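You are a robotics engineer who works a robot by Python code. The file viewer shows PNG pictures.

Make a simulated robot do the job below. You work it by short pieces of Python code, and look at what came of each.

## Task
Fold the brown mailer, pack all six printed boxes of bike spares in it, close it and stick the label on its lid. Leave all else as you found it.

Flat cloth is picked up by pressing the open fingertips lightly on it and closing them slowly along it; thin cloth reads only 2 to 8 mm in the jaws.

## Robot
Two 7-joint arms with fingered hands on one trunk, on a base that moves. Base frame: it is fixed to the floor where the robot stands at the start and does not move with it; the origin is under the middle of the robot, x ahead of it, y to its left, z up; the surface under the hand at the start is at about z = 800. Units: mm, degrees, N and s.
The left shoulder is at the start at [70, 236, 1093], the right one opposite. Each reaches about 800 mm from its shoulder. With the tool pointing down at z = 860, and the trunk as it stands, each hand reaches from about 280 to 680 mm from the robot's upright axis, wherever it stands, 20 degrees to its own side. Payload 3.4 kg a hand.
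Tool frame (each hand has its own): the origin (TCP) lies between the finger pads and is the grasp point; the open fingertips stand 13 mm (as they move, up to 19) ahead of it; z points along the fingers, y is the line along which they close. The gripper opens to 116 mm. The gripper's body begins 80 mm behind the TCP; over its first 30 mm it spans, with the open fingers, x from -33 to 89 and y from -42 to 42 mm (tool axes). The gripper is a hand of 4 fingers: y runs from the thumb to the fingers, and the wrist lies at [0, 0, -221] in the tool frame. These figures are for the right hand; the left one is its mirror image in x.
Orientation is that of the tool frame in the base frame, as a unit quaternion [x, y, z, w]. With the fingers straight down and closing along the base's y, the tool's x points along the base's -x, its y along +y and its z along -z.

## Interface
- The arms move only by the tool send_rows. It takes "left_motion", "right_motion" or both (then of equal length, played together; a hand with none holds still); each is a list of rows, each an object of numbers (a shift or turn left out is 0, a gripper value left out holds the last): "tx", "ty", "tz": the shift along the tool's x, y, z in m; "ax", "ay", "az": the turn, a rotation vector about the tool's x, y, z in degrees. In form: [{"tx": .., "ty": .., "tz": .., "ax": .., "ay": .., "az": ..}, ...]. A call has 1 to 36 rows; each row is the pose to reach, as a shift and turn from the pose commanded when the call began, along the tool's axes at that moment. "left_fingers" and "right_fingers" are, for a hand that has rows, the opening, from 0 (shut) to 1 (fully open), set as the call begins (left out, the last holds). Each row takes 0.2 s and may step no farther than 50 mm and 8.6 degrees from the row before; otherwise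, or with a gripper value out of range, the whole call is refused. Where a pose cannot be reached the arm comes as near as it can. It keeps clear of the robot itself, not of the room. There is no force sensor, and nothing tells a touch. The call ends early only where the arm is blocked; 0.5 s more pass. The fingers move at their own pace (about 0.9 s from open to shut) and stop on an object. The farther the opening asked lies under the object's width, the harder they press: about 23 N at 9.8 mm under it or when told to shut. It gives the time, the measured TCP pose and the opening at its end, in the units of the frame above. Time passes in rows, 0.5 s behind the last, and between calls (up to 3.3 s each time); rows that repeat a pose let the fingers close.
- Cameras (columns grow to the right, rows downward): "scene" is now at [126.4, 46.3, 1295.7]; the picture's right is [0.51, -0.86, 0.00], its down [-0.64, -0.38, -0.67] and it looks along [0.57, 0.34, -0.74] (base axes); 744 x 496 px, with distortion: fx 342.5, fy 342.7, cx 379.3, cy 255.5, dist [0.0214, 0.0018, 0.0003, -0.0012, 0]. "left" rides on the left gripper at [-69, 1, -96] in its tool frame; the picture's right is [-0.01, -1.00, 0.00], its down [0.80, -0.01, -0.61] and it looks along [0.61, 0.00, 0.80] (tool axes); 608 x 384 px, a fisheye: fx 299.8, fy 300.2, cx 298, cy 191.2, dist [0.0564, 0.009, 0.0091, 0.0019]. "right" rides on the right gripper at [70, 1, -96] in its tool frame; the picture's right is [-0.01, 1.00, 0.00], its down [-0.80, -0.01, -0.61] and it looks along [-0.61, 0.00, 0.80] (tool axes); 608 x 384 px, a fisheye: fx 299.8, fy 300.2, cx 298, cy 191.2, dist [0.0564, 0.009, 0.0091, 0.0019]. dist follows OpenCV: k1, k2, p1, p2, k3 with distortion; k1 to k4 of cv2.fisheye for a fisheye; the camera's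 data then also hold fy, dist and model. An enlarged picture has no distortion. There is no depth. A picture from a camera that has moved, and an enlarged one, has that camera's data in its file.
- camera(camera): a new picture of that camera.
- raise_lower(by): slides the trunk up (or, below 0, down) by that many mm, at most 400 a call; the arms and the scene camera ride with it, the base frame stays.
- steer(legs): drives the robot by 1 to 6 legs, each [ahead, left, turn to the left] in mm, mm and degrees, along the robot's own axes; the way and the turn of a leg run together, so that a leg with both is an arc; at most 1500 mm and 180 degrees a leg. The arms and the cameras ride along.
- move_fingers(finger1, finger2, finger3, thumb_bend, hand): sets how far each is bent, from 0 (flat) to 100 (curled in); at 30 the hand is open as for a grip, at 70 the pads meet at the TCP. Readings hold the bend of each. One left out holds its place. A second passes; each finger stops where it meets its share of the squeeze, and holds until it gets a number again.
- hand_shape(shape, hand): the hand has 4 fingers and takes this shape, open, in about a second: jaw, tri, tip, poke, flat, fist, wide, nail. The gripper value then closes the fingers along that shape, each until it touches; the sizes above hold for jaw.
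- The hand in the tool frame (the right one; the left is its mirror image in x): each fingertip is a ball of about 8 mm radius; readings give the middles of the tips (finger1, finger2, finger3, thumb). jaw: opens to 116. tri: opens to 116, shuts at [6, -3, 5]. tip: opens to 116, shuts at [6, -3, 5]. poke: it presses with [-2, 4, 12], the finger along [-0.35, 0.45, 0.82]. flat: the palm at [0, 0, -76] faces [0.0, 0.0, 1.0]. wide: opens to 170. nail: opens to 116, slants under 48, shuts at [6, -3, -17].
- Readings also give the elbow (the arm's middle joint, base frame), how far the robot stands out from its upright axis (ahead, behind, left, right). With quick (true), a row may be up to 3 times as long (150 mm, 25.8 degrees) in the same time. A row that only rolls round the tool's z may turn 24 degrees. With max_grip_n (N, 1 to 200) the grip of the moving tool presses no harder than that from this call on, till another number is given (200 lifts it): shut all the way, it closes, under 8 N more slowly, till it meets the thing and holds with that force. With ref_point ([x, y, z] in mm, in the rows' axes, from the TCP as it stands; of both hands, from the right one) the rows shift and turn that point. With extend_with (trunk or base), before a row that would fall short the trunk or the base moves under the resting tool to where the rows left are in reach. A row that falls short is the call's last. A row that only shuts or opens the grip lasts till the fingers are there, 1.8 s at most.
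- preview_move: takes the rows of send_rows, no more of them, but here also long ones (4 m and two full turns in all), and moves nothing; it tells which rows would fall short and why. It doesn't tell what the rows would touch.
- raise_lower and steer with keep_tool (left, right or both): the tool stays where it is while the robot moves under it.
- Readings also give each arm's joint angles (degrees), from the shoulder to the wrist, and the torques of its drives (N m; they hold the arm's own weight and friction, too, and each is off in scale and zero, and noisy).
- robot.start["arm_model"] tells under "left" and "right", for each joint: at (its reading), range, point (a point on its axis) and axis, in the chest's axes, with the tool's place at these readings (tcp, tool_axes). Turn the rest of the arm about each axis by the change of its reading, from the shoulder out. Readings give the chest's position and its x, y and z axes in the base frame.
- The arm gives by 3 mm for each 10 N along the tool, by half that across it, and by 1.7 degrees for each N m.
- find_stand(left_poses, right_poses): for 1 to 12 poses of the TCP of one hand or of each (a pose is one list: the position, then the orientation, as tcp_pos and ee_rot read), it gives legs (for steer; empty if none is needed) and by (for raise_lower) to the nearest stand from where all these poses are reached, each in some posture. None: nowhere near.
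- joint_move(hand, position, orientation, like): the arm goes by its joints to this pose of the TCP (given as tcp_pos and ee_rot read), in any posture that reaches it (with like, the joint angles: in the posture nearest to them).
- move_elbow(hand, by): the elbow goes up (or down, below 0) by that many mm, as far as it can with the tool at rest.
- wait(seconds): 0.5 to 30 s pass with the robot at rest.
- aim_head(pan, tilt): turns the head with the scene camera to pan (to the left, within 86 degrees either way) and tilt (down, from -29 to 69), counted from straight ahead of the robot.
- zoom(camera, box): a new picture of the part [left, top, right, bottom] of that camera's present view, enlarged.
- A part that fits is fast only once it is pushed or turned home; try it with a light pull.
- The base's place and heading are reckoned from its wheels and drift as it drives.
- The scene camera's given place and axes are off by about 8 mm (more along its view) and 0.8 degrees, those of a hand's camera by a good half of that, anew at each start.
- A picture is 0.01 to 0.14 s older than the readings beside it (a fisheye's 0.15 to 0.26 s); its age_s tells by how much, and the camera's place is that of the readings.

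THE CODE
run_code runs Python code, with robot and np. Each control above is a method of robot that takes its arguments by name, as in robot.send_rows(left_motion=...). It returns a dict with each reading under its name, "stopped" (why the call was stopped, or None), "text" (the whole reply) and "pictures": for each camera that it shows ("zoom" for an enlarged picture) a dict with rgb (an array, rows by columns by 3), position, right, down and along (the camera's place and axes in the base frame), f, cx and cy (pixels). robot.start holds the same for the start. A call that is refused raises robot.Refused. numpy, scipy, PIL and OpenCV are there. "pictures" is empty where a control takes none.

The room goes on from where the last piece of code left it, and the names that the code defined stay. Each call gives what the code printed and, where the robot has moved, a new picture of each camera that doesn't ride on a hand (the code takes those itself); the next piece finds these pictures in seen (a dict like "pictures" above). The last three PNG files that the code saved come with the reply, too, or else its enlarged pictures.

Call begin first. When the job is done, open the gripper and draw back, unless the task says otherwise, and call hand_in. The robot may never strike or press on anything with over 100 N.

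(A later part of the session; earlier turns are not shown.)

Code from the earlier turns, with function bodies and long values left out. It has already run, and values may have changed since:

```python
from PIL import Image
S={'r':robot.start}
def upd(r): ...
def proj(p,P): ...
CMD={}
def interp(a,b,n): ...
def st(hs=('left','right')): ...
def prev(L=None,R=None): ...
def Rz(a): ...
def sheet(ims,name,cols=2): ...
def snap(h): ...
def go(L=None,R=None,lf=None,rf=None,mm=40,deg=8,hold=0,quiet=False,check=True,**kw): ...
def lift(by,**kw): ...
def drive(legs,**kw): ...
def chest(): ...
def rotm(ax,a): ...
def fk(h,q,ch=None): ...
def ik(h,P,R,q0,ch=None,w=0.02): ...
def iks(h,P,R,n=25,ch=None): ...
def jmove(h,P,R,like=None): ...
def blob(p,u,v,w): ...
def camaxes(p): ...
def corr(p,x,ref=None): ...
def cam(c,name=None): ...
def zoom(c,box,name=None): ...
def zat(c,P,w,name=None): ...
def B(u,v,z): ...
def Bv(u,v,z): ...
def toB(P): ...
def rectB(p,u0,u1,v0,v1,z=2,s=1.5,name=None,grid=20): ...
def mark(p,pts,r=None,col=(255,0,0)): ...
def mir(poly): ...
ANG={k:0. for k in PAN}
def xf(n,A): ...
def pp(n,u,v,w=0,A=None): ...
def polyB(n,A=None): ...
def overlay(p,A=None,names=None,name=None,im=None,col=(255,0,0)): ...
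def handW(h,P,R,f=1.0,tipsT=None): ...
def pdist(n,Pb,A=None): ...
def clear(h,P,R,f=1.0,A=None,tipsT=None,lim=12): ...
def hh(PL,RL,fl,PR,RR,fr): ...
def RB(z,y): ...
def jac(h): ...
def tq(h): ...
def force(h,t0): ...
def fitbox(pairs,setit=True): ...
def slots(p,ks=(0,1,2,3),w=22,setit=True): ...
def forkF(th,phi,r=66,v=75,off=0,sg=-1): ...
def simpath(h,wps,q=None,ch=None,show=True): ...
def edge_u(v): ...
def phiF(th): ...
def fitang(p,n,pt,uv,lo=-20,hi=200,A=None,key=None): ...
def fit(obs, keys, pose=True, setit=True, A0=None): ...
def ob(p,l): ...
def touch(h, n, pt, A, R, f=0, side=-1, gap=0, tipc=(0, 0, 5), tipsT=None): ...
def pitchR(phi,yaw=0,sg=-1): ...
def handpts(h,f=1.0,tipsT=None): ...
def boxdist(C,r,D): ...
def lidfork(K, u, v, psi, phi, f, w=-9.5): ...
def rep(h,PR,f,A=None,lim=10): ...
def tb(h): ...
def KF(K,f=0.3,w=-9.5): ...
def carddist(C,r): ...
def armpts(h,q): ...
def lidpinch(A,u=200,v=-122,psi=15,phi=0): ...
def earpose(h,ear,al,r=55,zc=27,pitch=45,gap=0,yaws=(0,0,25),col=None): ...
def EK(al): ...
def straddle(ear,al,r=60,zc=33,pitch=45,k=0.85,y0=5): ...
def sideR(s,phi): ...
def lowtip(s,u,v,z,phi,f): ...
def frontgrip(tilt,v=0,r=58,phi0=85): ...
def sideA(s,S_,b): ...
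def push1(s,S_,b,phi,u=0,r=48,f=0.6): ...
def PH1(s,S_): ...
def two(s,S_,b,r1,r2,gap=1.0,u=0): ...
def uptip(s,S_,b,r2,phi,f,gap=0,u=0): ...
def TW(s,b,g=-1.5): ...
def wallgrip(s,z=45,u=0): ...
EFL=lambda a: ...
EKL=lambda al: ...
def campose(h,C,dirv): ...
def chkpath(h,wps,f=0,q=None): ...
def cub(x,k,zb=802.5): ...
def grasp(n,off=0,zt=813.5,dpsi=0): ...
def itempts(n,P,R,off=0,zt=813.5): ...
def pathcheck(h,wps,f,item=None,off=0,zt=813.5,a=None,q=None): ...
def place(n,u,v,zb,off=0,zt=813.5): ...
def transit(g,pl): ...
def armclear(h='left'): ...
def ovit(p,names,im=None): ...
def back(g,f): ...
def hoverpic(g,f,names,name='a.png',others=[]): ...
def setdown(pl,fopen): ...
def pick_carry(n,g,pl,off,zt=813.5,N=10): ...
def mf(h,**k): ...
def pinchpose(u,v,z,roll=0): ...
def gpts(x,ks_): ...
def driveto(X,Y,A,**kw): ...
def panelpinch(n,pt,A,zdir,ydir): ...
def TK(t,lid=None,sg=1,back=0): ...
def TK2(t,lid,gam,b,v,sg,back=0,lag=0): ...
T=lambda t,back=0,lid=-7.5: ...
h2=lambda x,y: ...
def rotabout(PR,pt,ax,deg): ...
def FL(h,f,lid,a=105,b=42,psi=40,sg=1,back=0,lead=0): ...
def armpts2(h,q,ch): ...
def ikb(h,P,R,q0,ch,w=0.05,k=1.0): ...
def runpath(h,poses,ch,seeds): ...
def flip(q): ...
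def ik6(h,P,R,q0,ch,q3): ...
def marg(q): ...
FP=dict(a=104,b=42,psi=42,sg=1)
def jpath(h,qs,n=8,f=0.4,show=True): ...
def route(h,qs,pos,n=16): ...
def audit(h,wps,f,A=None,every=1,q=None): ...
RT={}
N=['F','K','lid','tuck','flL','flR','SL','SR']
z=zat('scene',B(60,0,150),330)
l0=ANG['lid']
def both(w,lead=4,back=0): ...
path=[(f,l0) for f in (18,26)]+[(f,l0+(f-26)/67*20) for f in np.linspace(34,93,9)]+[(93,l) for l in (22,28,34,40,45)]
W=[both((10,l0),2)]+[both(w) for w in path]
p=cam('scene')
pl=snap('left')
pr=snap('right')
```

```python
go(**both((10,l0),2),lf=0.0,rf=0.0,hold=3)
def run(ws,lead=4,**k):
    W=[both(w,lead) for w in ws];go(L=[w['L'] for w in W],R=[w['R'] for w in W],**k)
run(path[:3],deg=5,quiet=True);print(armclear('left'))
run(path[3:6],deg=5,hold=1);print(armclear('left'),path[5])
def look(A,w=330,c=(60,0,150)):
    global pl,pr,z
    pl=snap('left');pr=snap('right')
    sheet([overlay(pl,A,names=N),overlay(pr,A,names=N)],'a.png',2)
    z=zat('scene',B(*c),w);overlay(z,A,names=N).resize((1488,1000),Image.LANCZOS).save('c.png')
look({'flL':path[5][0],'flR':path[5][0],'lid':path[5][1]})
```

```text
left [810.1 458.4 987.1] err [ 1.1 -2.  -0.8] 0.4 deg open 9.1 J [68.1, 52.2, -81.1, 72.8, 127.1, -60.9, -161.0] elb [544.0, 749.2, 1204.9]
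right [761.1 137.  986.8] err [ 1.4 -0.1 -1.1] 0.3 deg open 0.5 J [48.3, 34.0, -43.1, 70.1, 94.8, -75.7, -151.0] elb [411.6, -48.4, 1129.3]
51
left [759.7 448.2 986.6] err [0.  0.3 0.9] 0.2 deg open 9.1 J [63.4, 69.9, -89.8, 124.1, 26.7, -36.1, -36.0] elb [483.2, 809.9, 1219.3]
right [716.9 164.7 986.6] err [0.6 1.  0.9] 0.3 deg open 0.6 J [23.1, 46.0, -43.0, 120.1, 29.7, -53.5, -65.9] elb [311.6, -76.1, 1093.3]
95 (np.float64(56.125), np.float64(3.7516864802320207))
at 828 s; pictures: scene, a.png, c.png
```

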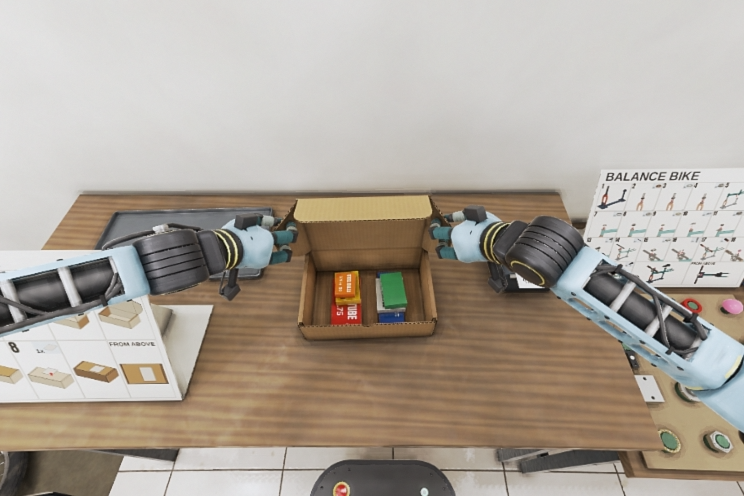

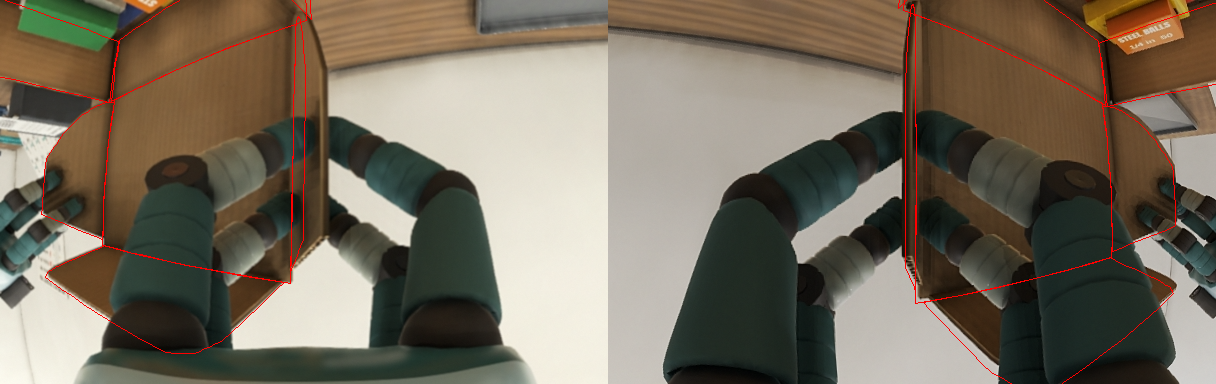

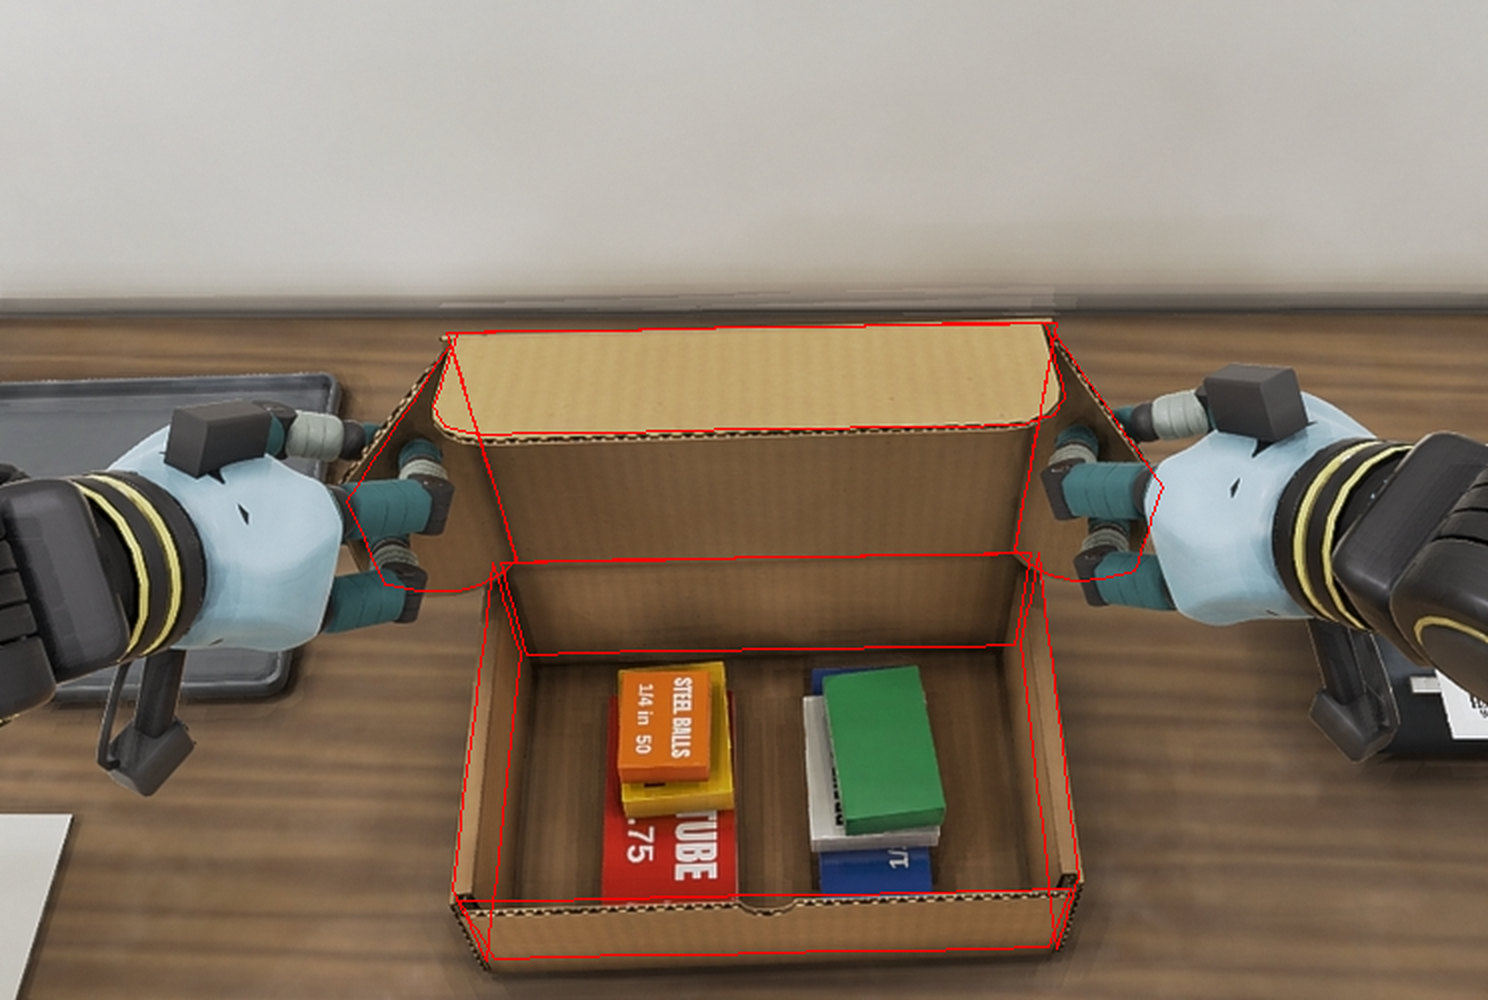

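```python
print(S['r']['left_fingertips'],S['r']['right_fingertips'])
run(path[6:11],deg=5,hold=1);print(path[10])
look({'flL':93,'flR':93,'lid':path[10][1]})
print(S['r']['left_fingertips'],S['r']['right_fingertips'])
Image.fromarray(z['rgb']).resize((1488,1000),Image.LANCZOS).save('b.png')
```

```text
[[-19.2, 1.1, 1.2], [19.1, 4.5, 2.8], [19.1, -7.1, 4.7], [-18.4, -12.1, 2.6]] [[18.7, 6.7, 3.4], [-19.2, 8.6, 3.6], [-18.4, -4.7, 3.8], [18.3, -7.1, 3.7]]
left [729.8 422.2 975.5] err [ 0.7 -2.1  1.8] 0.3 deg open 9.1 J [44.8, 45.9, -85.1, 125.6, -13.4, -86.0, 4.6] elb [517.1, 733.6, 1125.0]
right [695.3 194.4 974.2] err [ 1.1 -0.9  0.5] 0.4 deg open 0.9 J [7.7, 20.3, -48.9, 119.2, -32.3, -73.9, -29.6] elb [285.9, 41.6, 1010.7]
(np.float64(93.0), np.float64(14.759149166799185))
[[-19.2, 1.1, 1.2], [19.1, 4.5, 2.8], [18.9, -6.7, 4.2], [-18.4, -12.1, 2.6]] [[18.9, 4.9, 3.9], [-19.2, 8.6, 3.6], [-18.4, -4.7, 3.8], [19.1, -6.7, 3.8]]
at 833 s; pictures: scene, a.png, c.png, b.png
```

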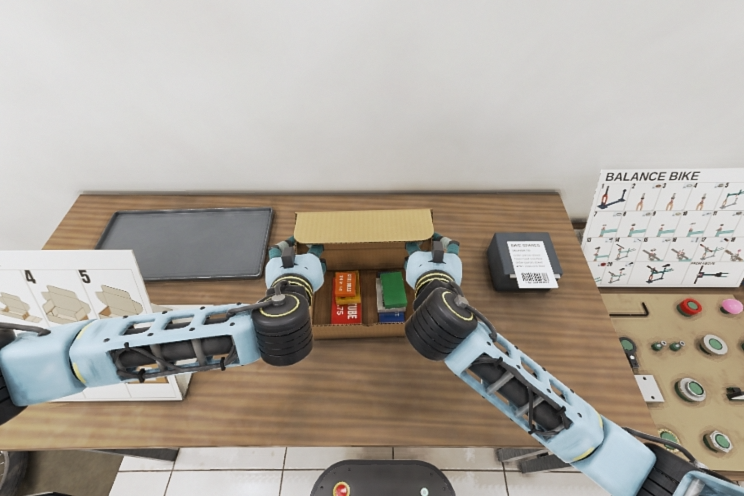

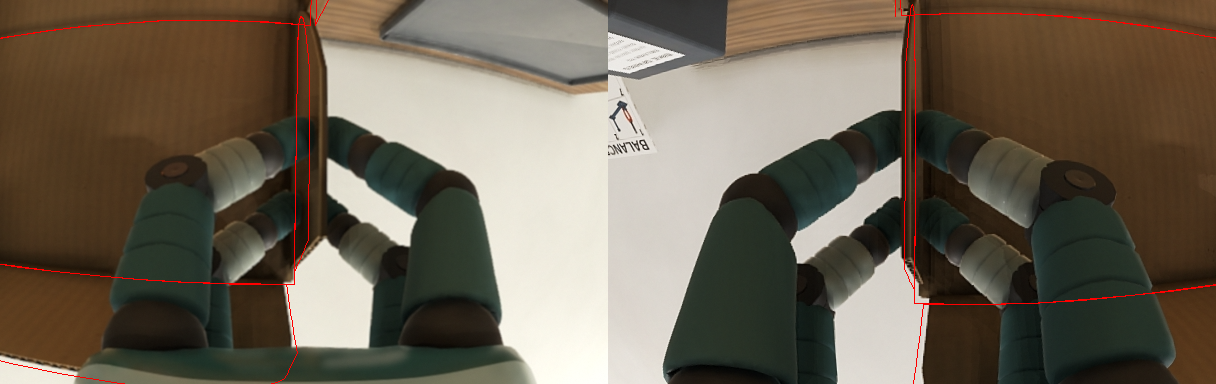

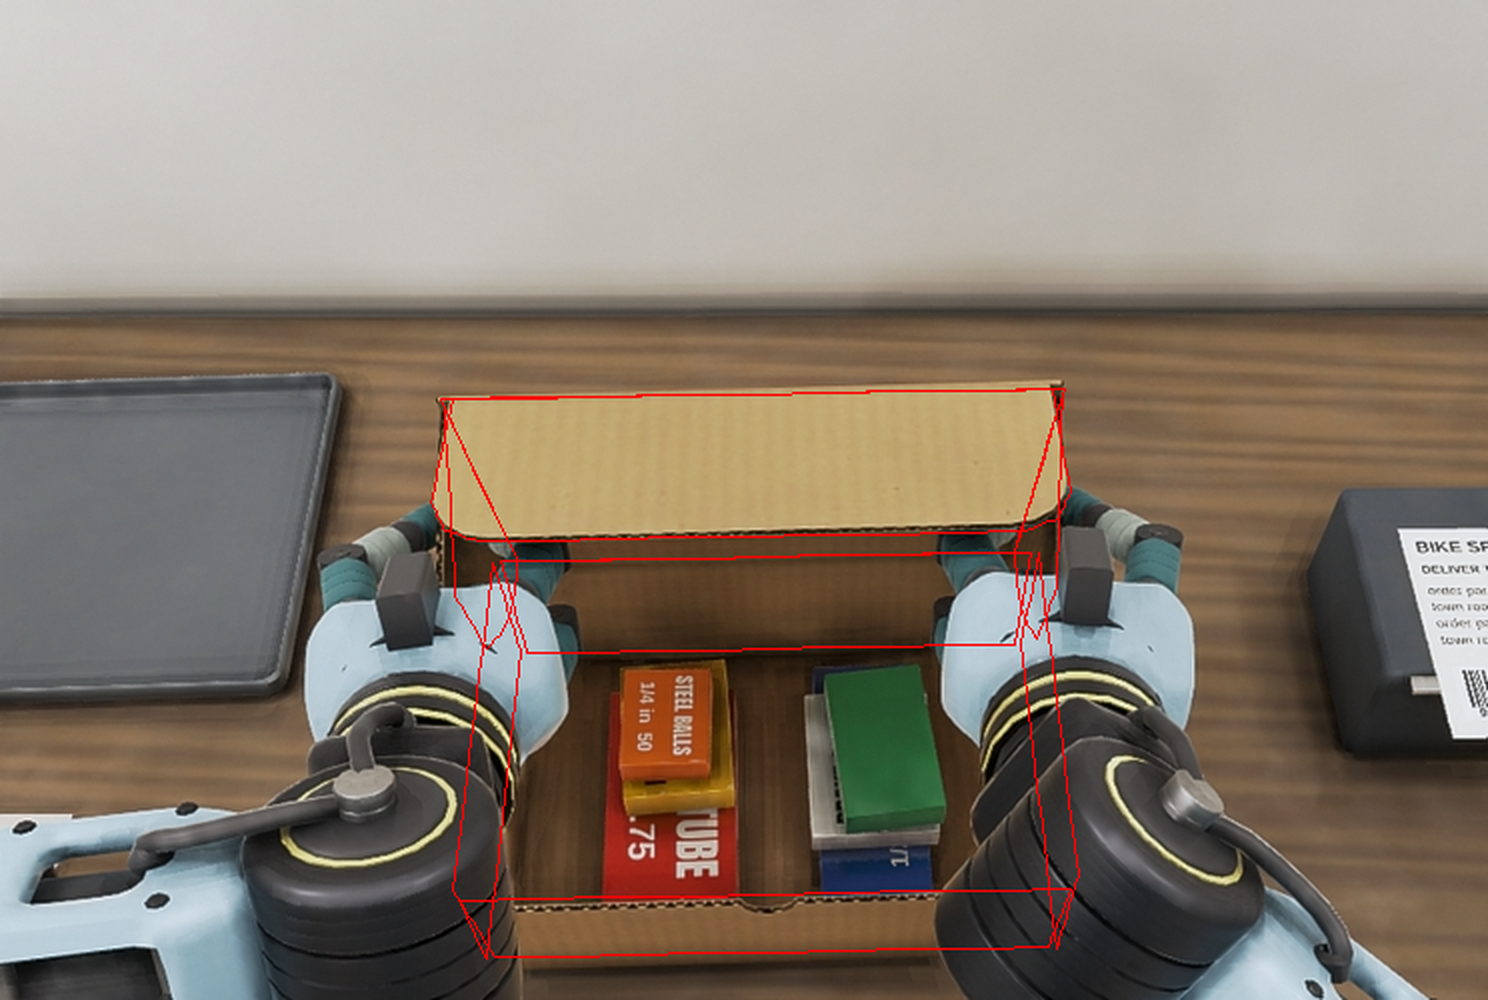

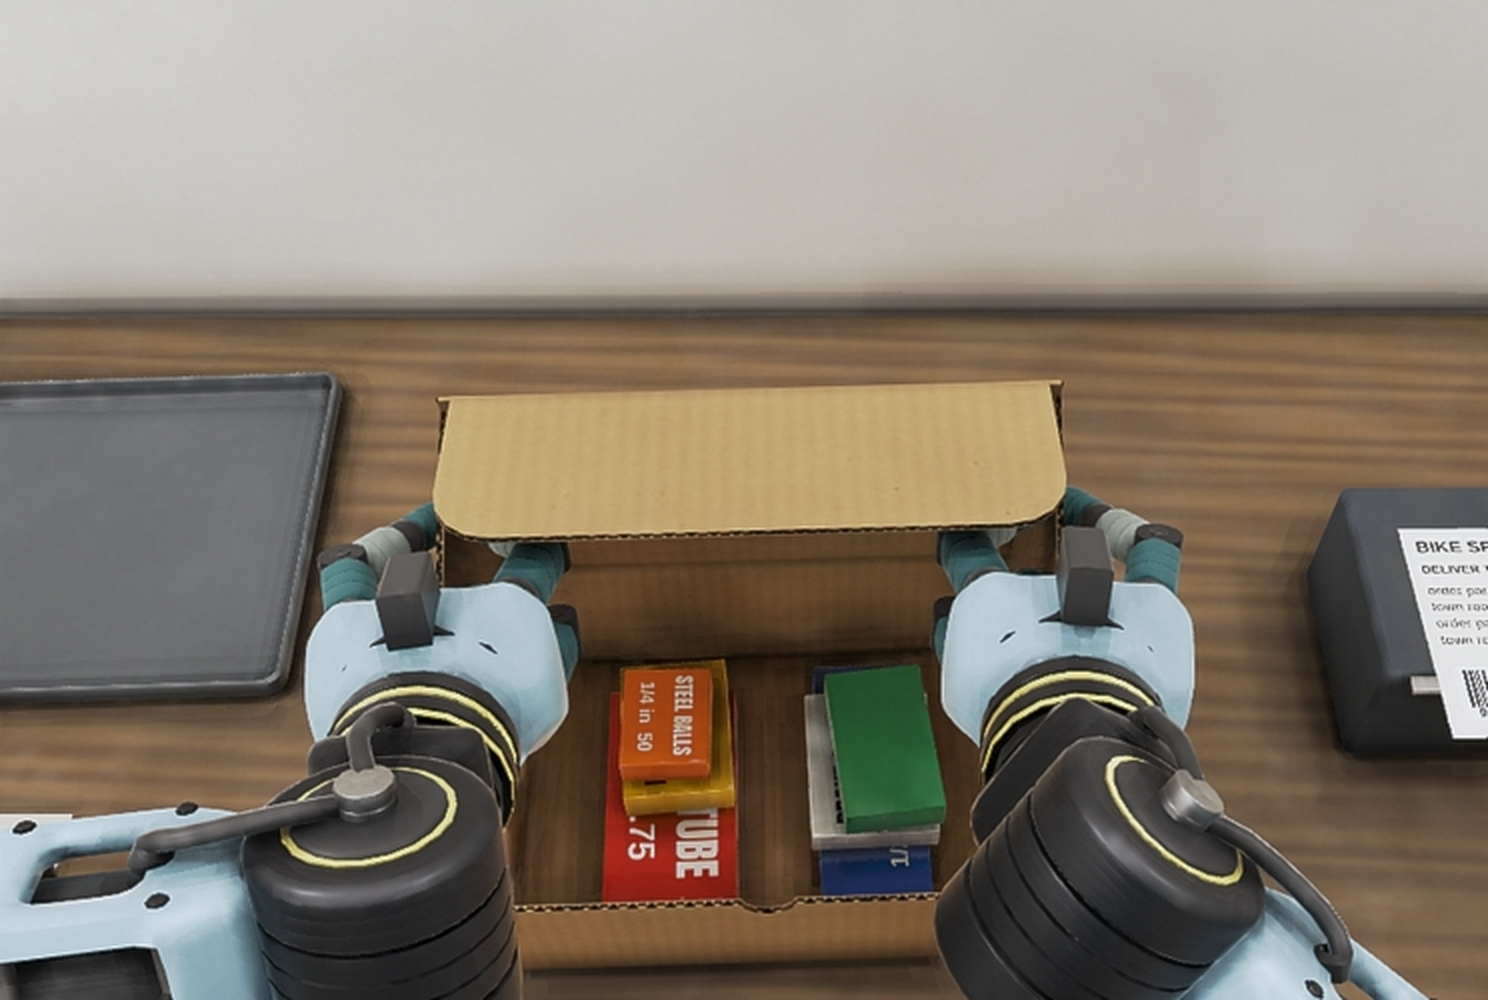

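```python
def both2(l,fl=99,fr=96,back=0,lead=4): return dict(L=FL('left',fl,l,**FP,lead=lead,back=back),R=FL('right',fr,l,**FP,lead=lead,back=back))
def run2(ls,**k):
    W=[both2(l) for l in ls];go(L=[w['L'] for w in W],R=[w['R'] for w in W],**k)
for l in (30,45):
    w=both2(l);A={'flL':93,'flR':93,'lid':l}
    print(l,clear('left',*w['L'],0.05,A,lim=20),clear('right',*w['R'],0.03,A,lim=20),hh(*w['L'],0.03,*w['R'],0.03))
tl0,tr0=tq('left'),tq('right')
run2([15,19,23,27,31],deg=4,hold=1)
look({'flL':93,'flR':93,'lid':31})
print(S['r']['left_fingertips'],S['r']['right_fingertips'])
zl=zat('left',B(60,121,82),150);zr=zat('right',B(60,-121,82),150)
sheet([Image.fromarray(zl['rgb']),Image.fromarray(zr['rgb'])],'b.png',2)
```

```text
30 {'table': 88.6, 'lid': (17.1, 6), 'tuck': (7.5, 60), 'flL': (-5.4, 39)} {'table': 87.8, 'lid': (18.1, 28), 'tuck': (9.5, 30), 'flR': (-3.6, 17)} 63.10760361638273
45 {'table': 30.6, 'F': (10.2, 42), 'lid': (17.1, 6), 'tuck': (7.5, 60), 'eFL': (11.7, 42), 'flL': (-5.4, 39), 'SL': (9.0, 42), 'TL': (9.5, 42), 'IL': (11.3, 42)} {'table': 29.4, 'F': (11.4, 19), 'lid': (18.1, 28), 'tuck': (9.5, 30), 'eFR': (13.3, 19), 'flR': (-3.6, 17), 'SR': (10.7, 20), 'TR': (11.1, 20), 'IR': (14.2, 20)} 63.10760361638276
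left [705.  422.5 953.5] err [-0.8 -0.6  2.8] 0.2 deg open 8.6 J [37.4, 38.9, -94.1, 115.5, -40.5, -93.2, 20.8] elb [498.7, 709.1, 1090.4]
right [672.1 201.8 952.1] err [0.4 0.7 1.5] 0.4 deg open 0.9 J [1.3, 22.0, -56.2, 110.3, -62.5, -65.5, -3.3] elb [256.6, 40.9, 1013.0]
[[-19.4, 0.4, 1.9], [19.1, 4.5, 2.8], [18.9, -6.7, 4.2], [-18.4, -12.1, 2.6]] [[18.9, 4.9, 3.9], [-19.2, 7.2, 3.9], [-18.4, -4.7, 3.8], [19.1, -6.7, 3.8]]
at 836 s; pictures: scene, a.png, c.png, b.png
```

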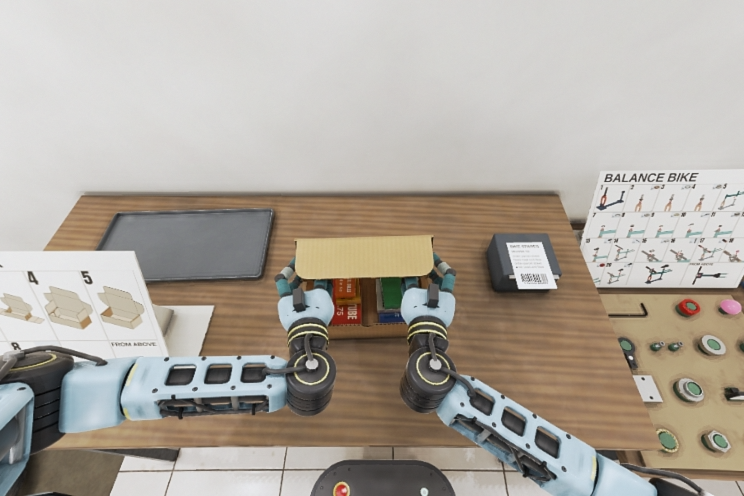

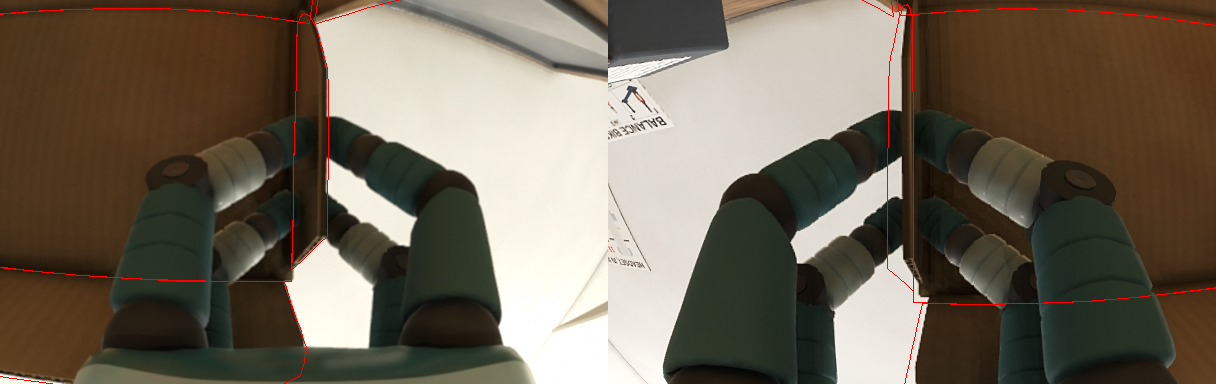

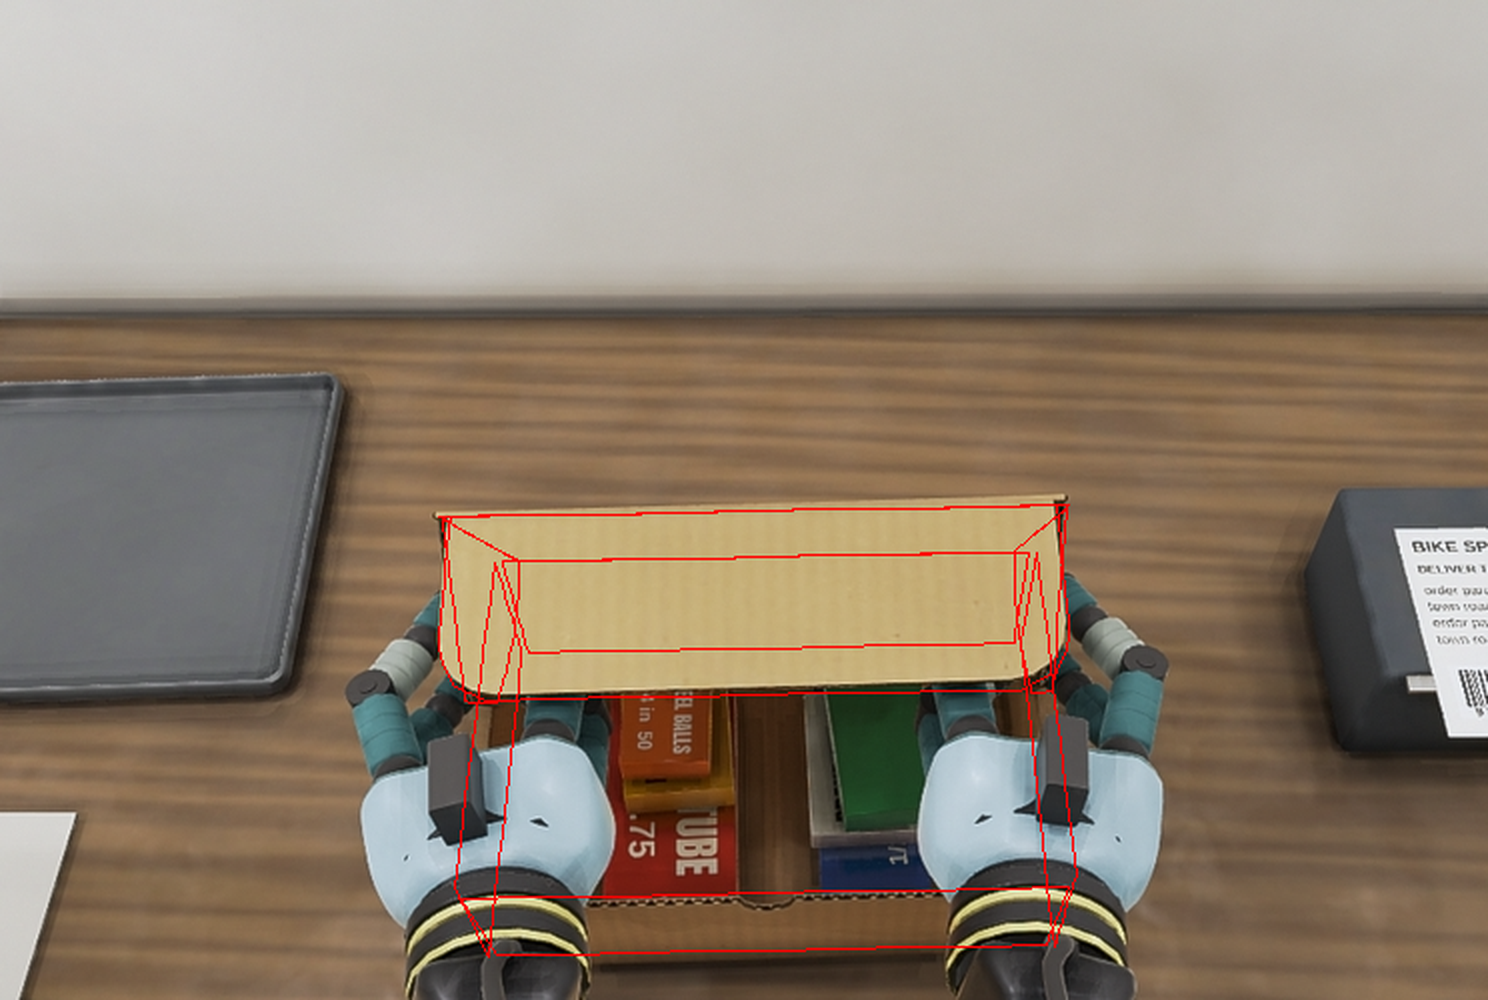

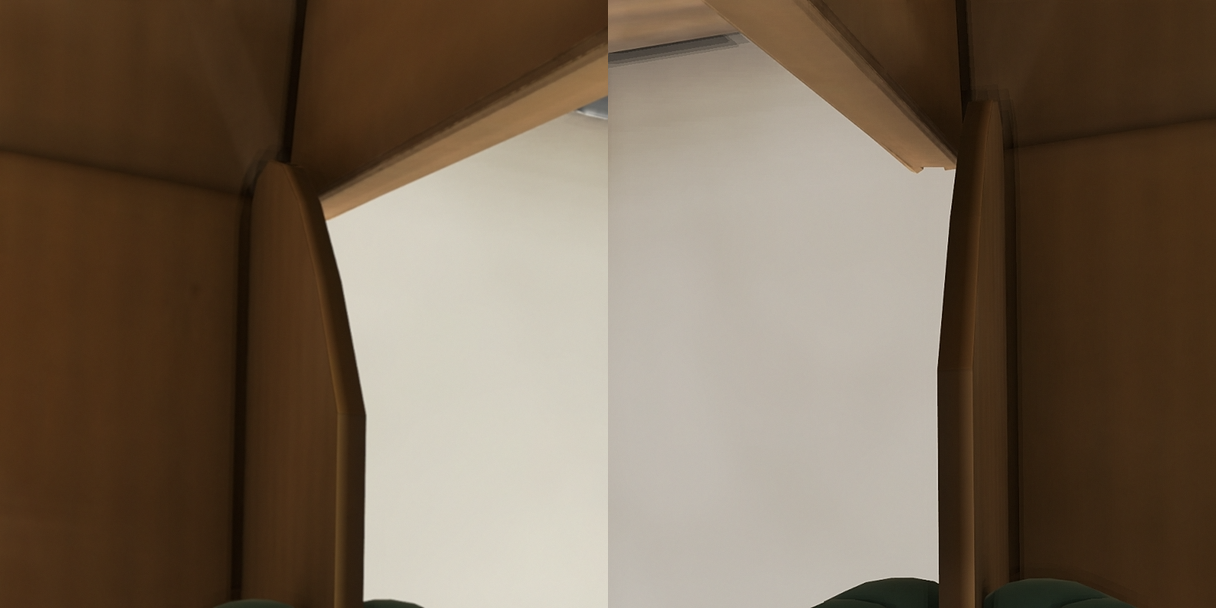

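```python
run2([35,39,42,45],deg=3,hold=1)
look({'flL':94,'flR':96,'lid':45})
print(S['r']['left_fingertips'],S['r']['right_fingertips'])
zl=zat('left',B(10,121,82),260);zr=zat('right',B(10,-121,82),260)
sheet([Image.fromarray(zl['rgb']).rotate(180),Image.fromarray(zr['rgb']).rotate(180)],'b.png',2)
```

```text
left [691.7 423.4 927.2] err [ 0.  -1.8  1. ] 0.5 deg open 8.1 J [32.7, 33.3, -99.3, 100.5, -58.4, -97.0, 33.3] elb [479.1, 685.8, 1067.4]
right [657.4 203.5 925.9] err [-0.2  0.2 -0.1] 0.5 deg open 0.9 J [1.7, 21.0, -62.2, 95.3, -85.8, -68.1, 20.9] elb [255.8, 47.7, 1014.0]
[[-19.4, 0.4, 1.9], [19.1, 4.5, 2.8], [18.9, -6.7, 4.2], [-18.8, -11.6, 2.7]] [[18.9, 4.9, 3.9], [-19.2, 7.2, 3.9], [-18.4, -4.7, 3.8], [19.1, -6.7, 3.8]]
at 839 s; pictures: scene, a.png, c.png, b.png
```

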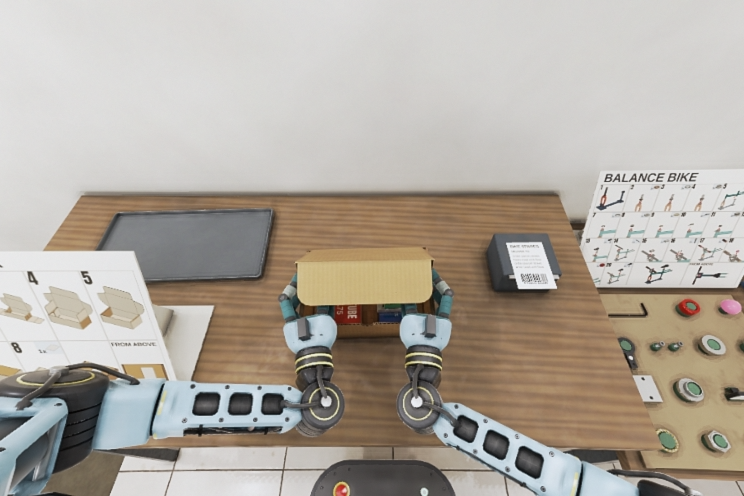

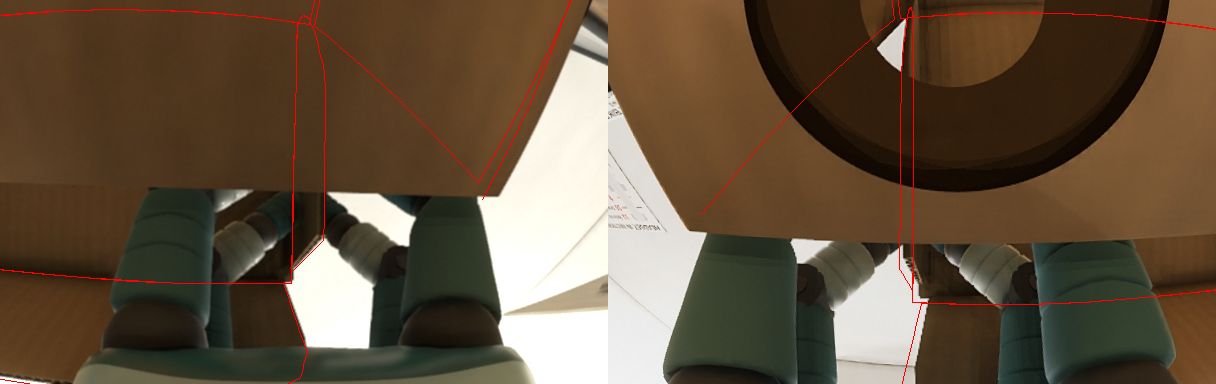

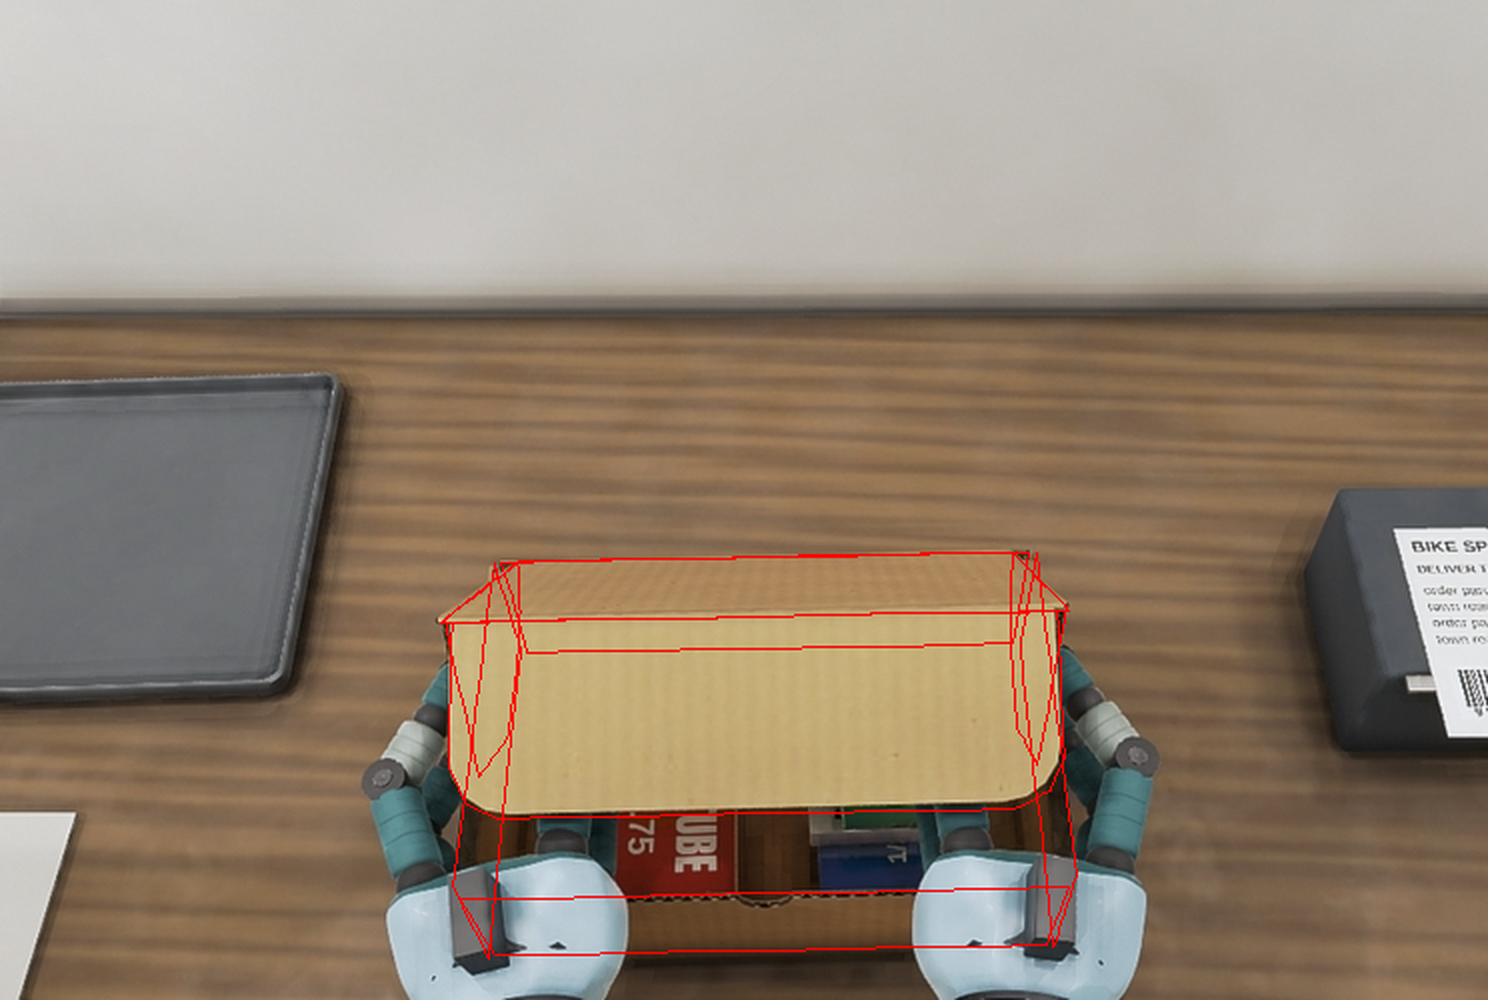

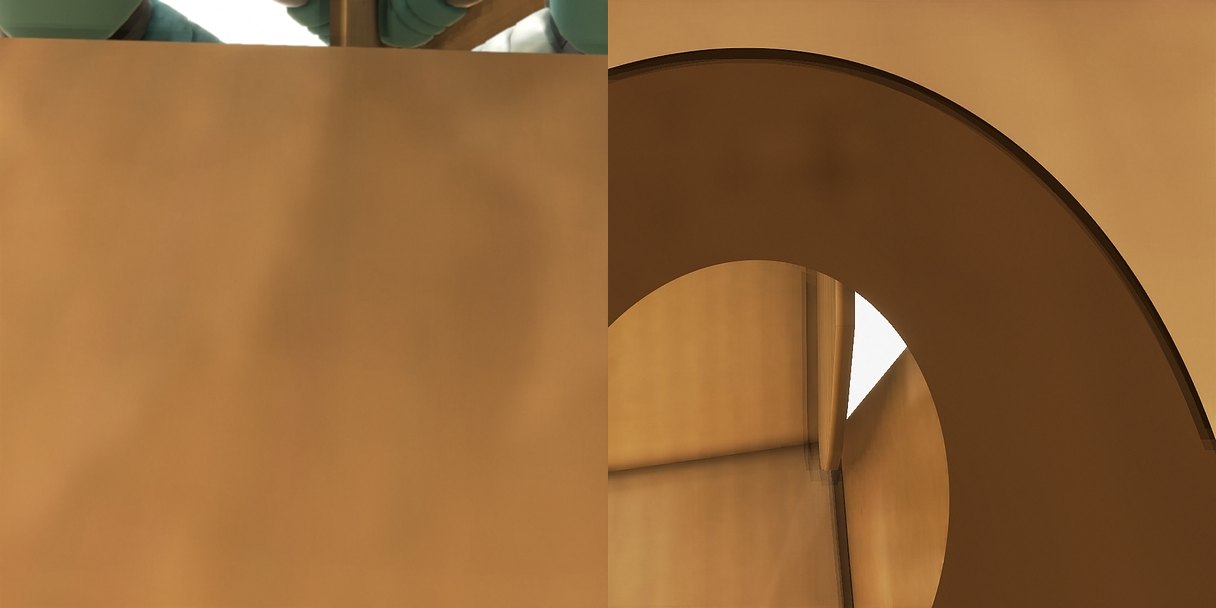

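```python
ANG.update({'flL':90,'flR':90,'lid':45})
def PRS(lid,a=120,tau=15,f=0.0,gap=0,v=0,yaw=0):
    t=np.radians(tau);R=Rz(yaw)*RB([0,np.sin(t),-np.cos(t)],[0,np.cos(t),np.sin(t)])
    return touch('right','lid',(161.3+a,v),{'lid':lid},R,f,-1,gap,tipc=(19,0,5))
rel=FL('right',90,45,**FP,lead=2)
out=(rel[0]+rel[1].apply([0,0,-95]),rel[1])
qn=np.array(S['r']['right_joint angles'],float)
for tau in (0,15):
    for l in (45,70,91):
        PR=PRS(l,tau=tau);s=iks('right',*PR,n=6)
        print(tau,l,np.round(toB(PR[0])),clear('right',*PR,0,{'lid':l},lim=25),[(round(x[0]),np.round(x[1]).astype(int).tolist()) for x in s[:2]])
qo=audit('right',interp(rel,out,3),0.3)
print(np.round(toB(out[0])))
```

```text
0 45 [ 26.   0. 178.] {'table': 165.2, 'lid': (-0.0, 6)} [(22, [73, 2, -80, 65, -109, 91, 150]), (20, [100, -3, -121, 66, -66, 67, 148])]
0 70 [ -6.  -0. 137.] {'table': 124.2, 'lid': (0.0, 17)} [(19, [64, 5, -77, 73, -117, 92, 153]), (16, [96, 0, -120, 73, -74, 63, 156])]
0 91 [-17.   0.  95.] {'table': 81.8, 'lid': (-0.0, 6)} [(20, [57, 4, -76, 72, -124, 90, 152]), (18, [48, 1, -63, 72, 42, -97, -34])]
15 45 [ 27.  -1. 179.] {'table': 164.2, 'lid': (-0.0, 17)} [(28, [99, 9, -119, 75, -63, 54, 144]), (26, [68, 13, -74, 75, -106, 82, 146])]
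15 70 [ -5.  -1. 139.] {'table': 123.9, 'lid': (0.0, 17)} [(25, [49, 10, -58, 83, 55, -90, -35]), (23, [58, 15, -70, 83, -114, 83, 149])]
15 91 [-17.  -1.  97.] {'table': 81.8, 'lid': (-0.0, 17)} [(29, [44, 11, -60, 82, 52, -86, -37]), (25, [50, 14, -68, 82, -121, 81, 147])]
[625. 204. 925.] [ -1.  29. -65. 101. -88. -66.  19.] e0.0 {'table': 26.7, 'F': (14.7, 0), 'tuck': (12.0, 22), 'eFR': (21.4, 17), 'flR': (15.6, 39), 'SR': (18.3, 17), 'TR': (18.3, 17), 'IR': (22.1, 17)} card 402 431 disp 127 269
[594. 210. 924.] [ -4.  30. -67. 104. -91. -69.  19.] e0.0 {'table': 25.6, 'F': (15.3, 5), 'tuck': (13.4, 26), 'eFR': (20.5, 17), 'flR': (29.0, 39), 'SR': (16.9, 17), 'TR': (17.0, 17), 'IR': (20.8, 17)} card 400 438 disp 143 295
[563. 215. 923.] [ -8.  31. -69. 105. -94. -72.  19.] e0.0 {'table': 24.5, 'F': (23.8, 6), 'tuck': (20.6, 28), 'eFR': (28.3, 17), 'SR': (29.6, 17)} card 399 447 disp 161 323
[-118. -116.  123.]
at 839 s; pictures: none, as the robot has not moved
```

```python
go(R=CMD['right'],rf=0.3,hold=2,quiet=True)
go(R=[rel,out],mm=20,deg=4,hold=1)
look({'flL':94,'flR':90,'lid':45})
Image.fromarray(pr['rgb']).rotate(180).resize((1216,768),Image.LANCZOS).save('b.png')
PA=PRS(45,tau=20);PU=(PA[0]+[0,0,50],PA[1])
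qU,e=ik('right',*PU,np.array([55,12,-60,80,55,-90,-35.]));print(np.round(qU),e,PU[0])
RT['right']=route('right',[np.array(S['r']['right_joint angles']),qU],[(545,160,965),(580,150,1040),(660,230,1060),PU[0]]);RT['right'][-1]=PU
audit('right',RT['right'],0.1,every=1)
print([round(hh(*CMD['left'],0.05,*w,0.1)) for w in RT['right']])
```

```text
right [565.5 214.6 921.5] err [ 2.3 -0.6 -1. ] 0.2 deg open 34.9 J [-8.0, 31.1, -68.4, 105.1, -94.5, -71.8, 19.8] elb [203.9, 11.6, 1031.1]
[ 59.  10. -53.  80.  64. -94. -37.] 0.0017493128788677592 [ 724.9  306.  1029.2]
[554. 196. 930.] [-11.  32. -66. 111. -89. -74.  13.] e0.0 {'table': 40.9, 'tuck': (27.3, 28)} card 423 452 disp 161 331
[548. 180. 940.] [-14.  32. -63. 118. -83. -77.   6.] e0.0 {'table': 61.4} card 438 456 disp 154 337
[546. 167. 952.] [-15.  32. -61. 124. -77. -80.  -2.] e0.0 {'table': 84.7} card 449 458 disp 152 341
[545. 160. 965.] [-16.  30. -58. 129. -70. -83. -10.] e0.0 {'table': 110.2} card 450 457 disp 155 346
[548. 156. 983.] [-15.  26. -56. 134. -64. -88. -19.] e0.0 {'table': 140.6} card 449 455 disp 161 350
[ 556.  153. 1005.] [-12.  20. -53. 138. -57. -94. -30.] e0.0 {'table': 176.5} card 448 454 disp 169 352
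[ 568.  151. 1026.] [  -8.   13.  -48.  141.  -50. -101.  -40.] e0.0 {'table': 199.4} card 447 453 disp 177 345
[ 580.  150. 1040.] [  -3.    6.  -43.  140.  -43. -108.  -48.] e0.0 {'table': 213.9} card 448 454 disp 183 331
[ 596.  159. 1048.] [   2.   -2.  -38.  136.  -39. -113.  -55.] e0.0 {'table': 222.8} card 443 450 disp 189 318
[ 617.  180. 1054.] [   4.  -17.  -33.  130.  -43. -113.  -65.] e0.0 {'table': 230.9} card 422 438 disp 203 326
[ 640.  207. 1058.] [   8.  -21.  -30.  124.  -38. -113.  -65.] e12.2 {'table': 237.3} card 394 426 disp 221 321
[ 660.  230. 1060.] [  13.  -21.  -27.  118.  -29. -113.  -63.] e25.7 {'table': 240.1} card 371 418 disp 238 307
[ 678.  249. 1058.] [  18.  -21.  -24.  111.  -18. -113.  -61.] e32.5 {'table': 238.9} card 354 415 disp 251 291
[ 694.  269. 1052.] [  25.  -21.  -20.  102.   -7. -113.  -60.] e32.0 {'table': 233.5} card 339 412 disp 260 277
[ 710.  287. 1042.] [  44.   -2.  -33.   90.   34. -113.  -40.] e0.0 {'table': 224.3} card 325 419 disp 263 228
[ 725.  306. 1029.] [  46.   -5.  -31.   80.   39. -108.  -48.] e0.0 {'table': 211.8} card 313 417 disp 266 232
[107, 116, 122, 129, 139, 146, 160, 176, 187, 180, 165, 151, 136, 122, 109, 96]
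at 843 s; pictures: scene, a.png, c.png, b.png
```

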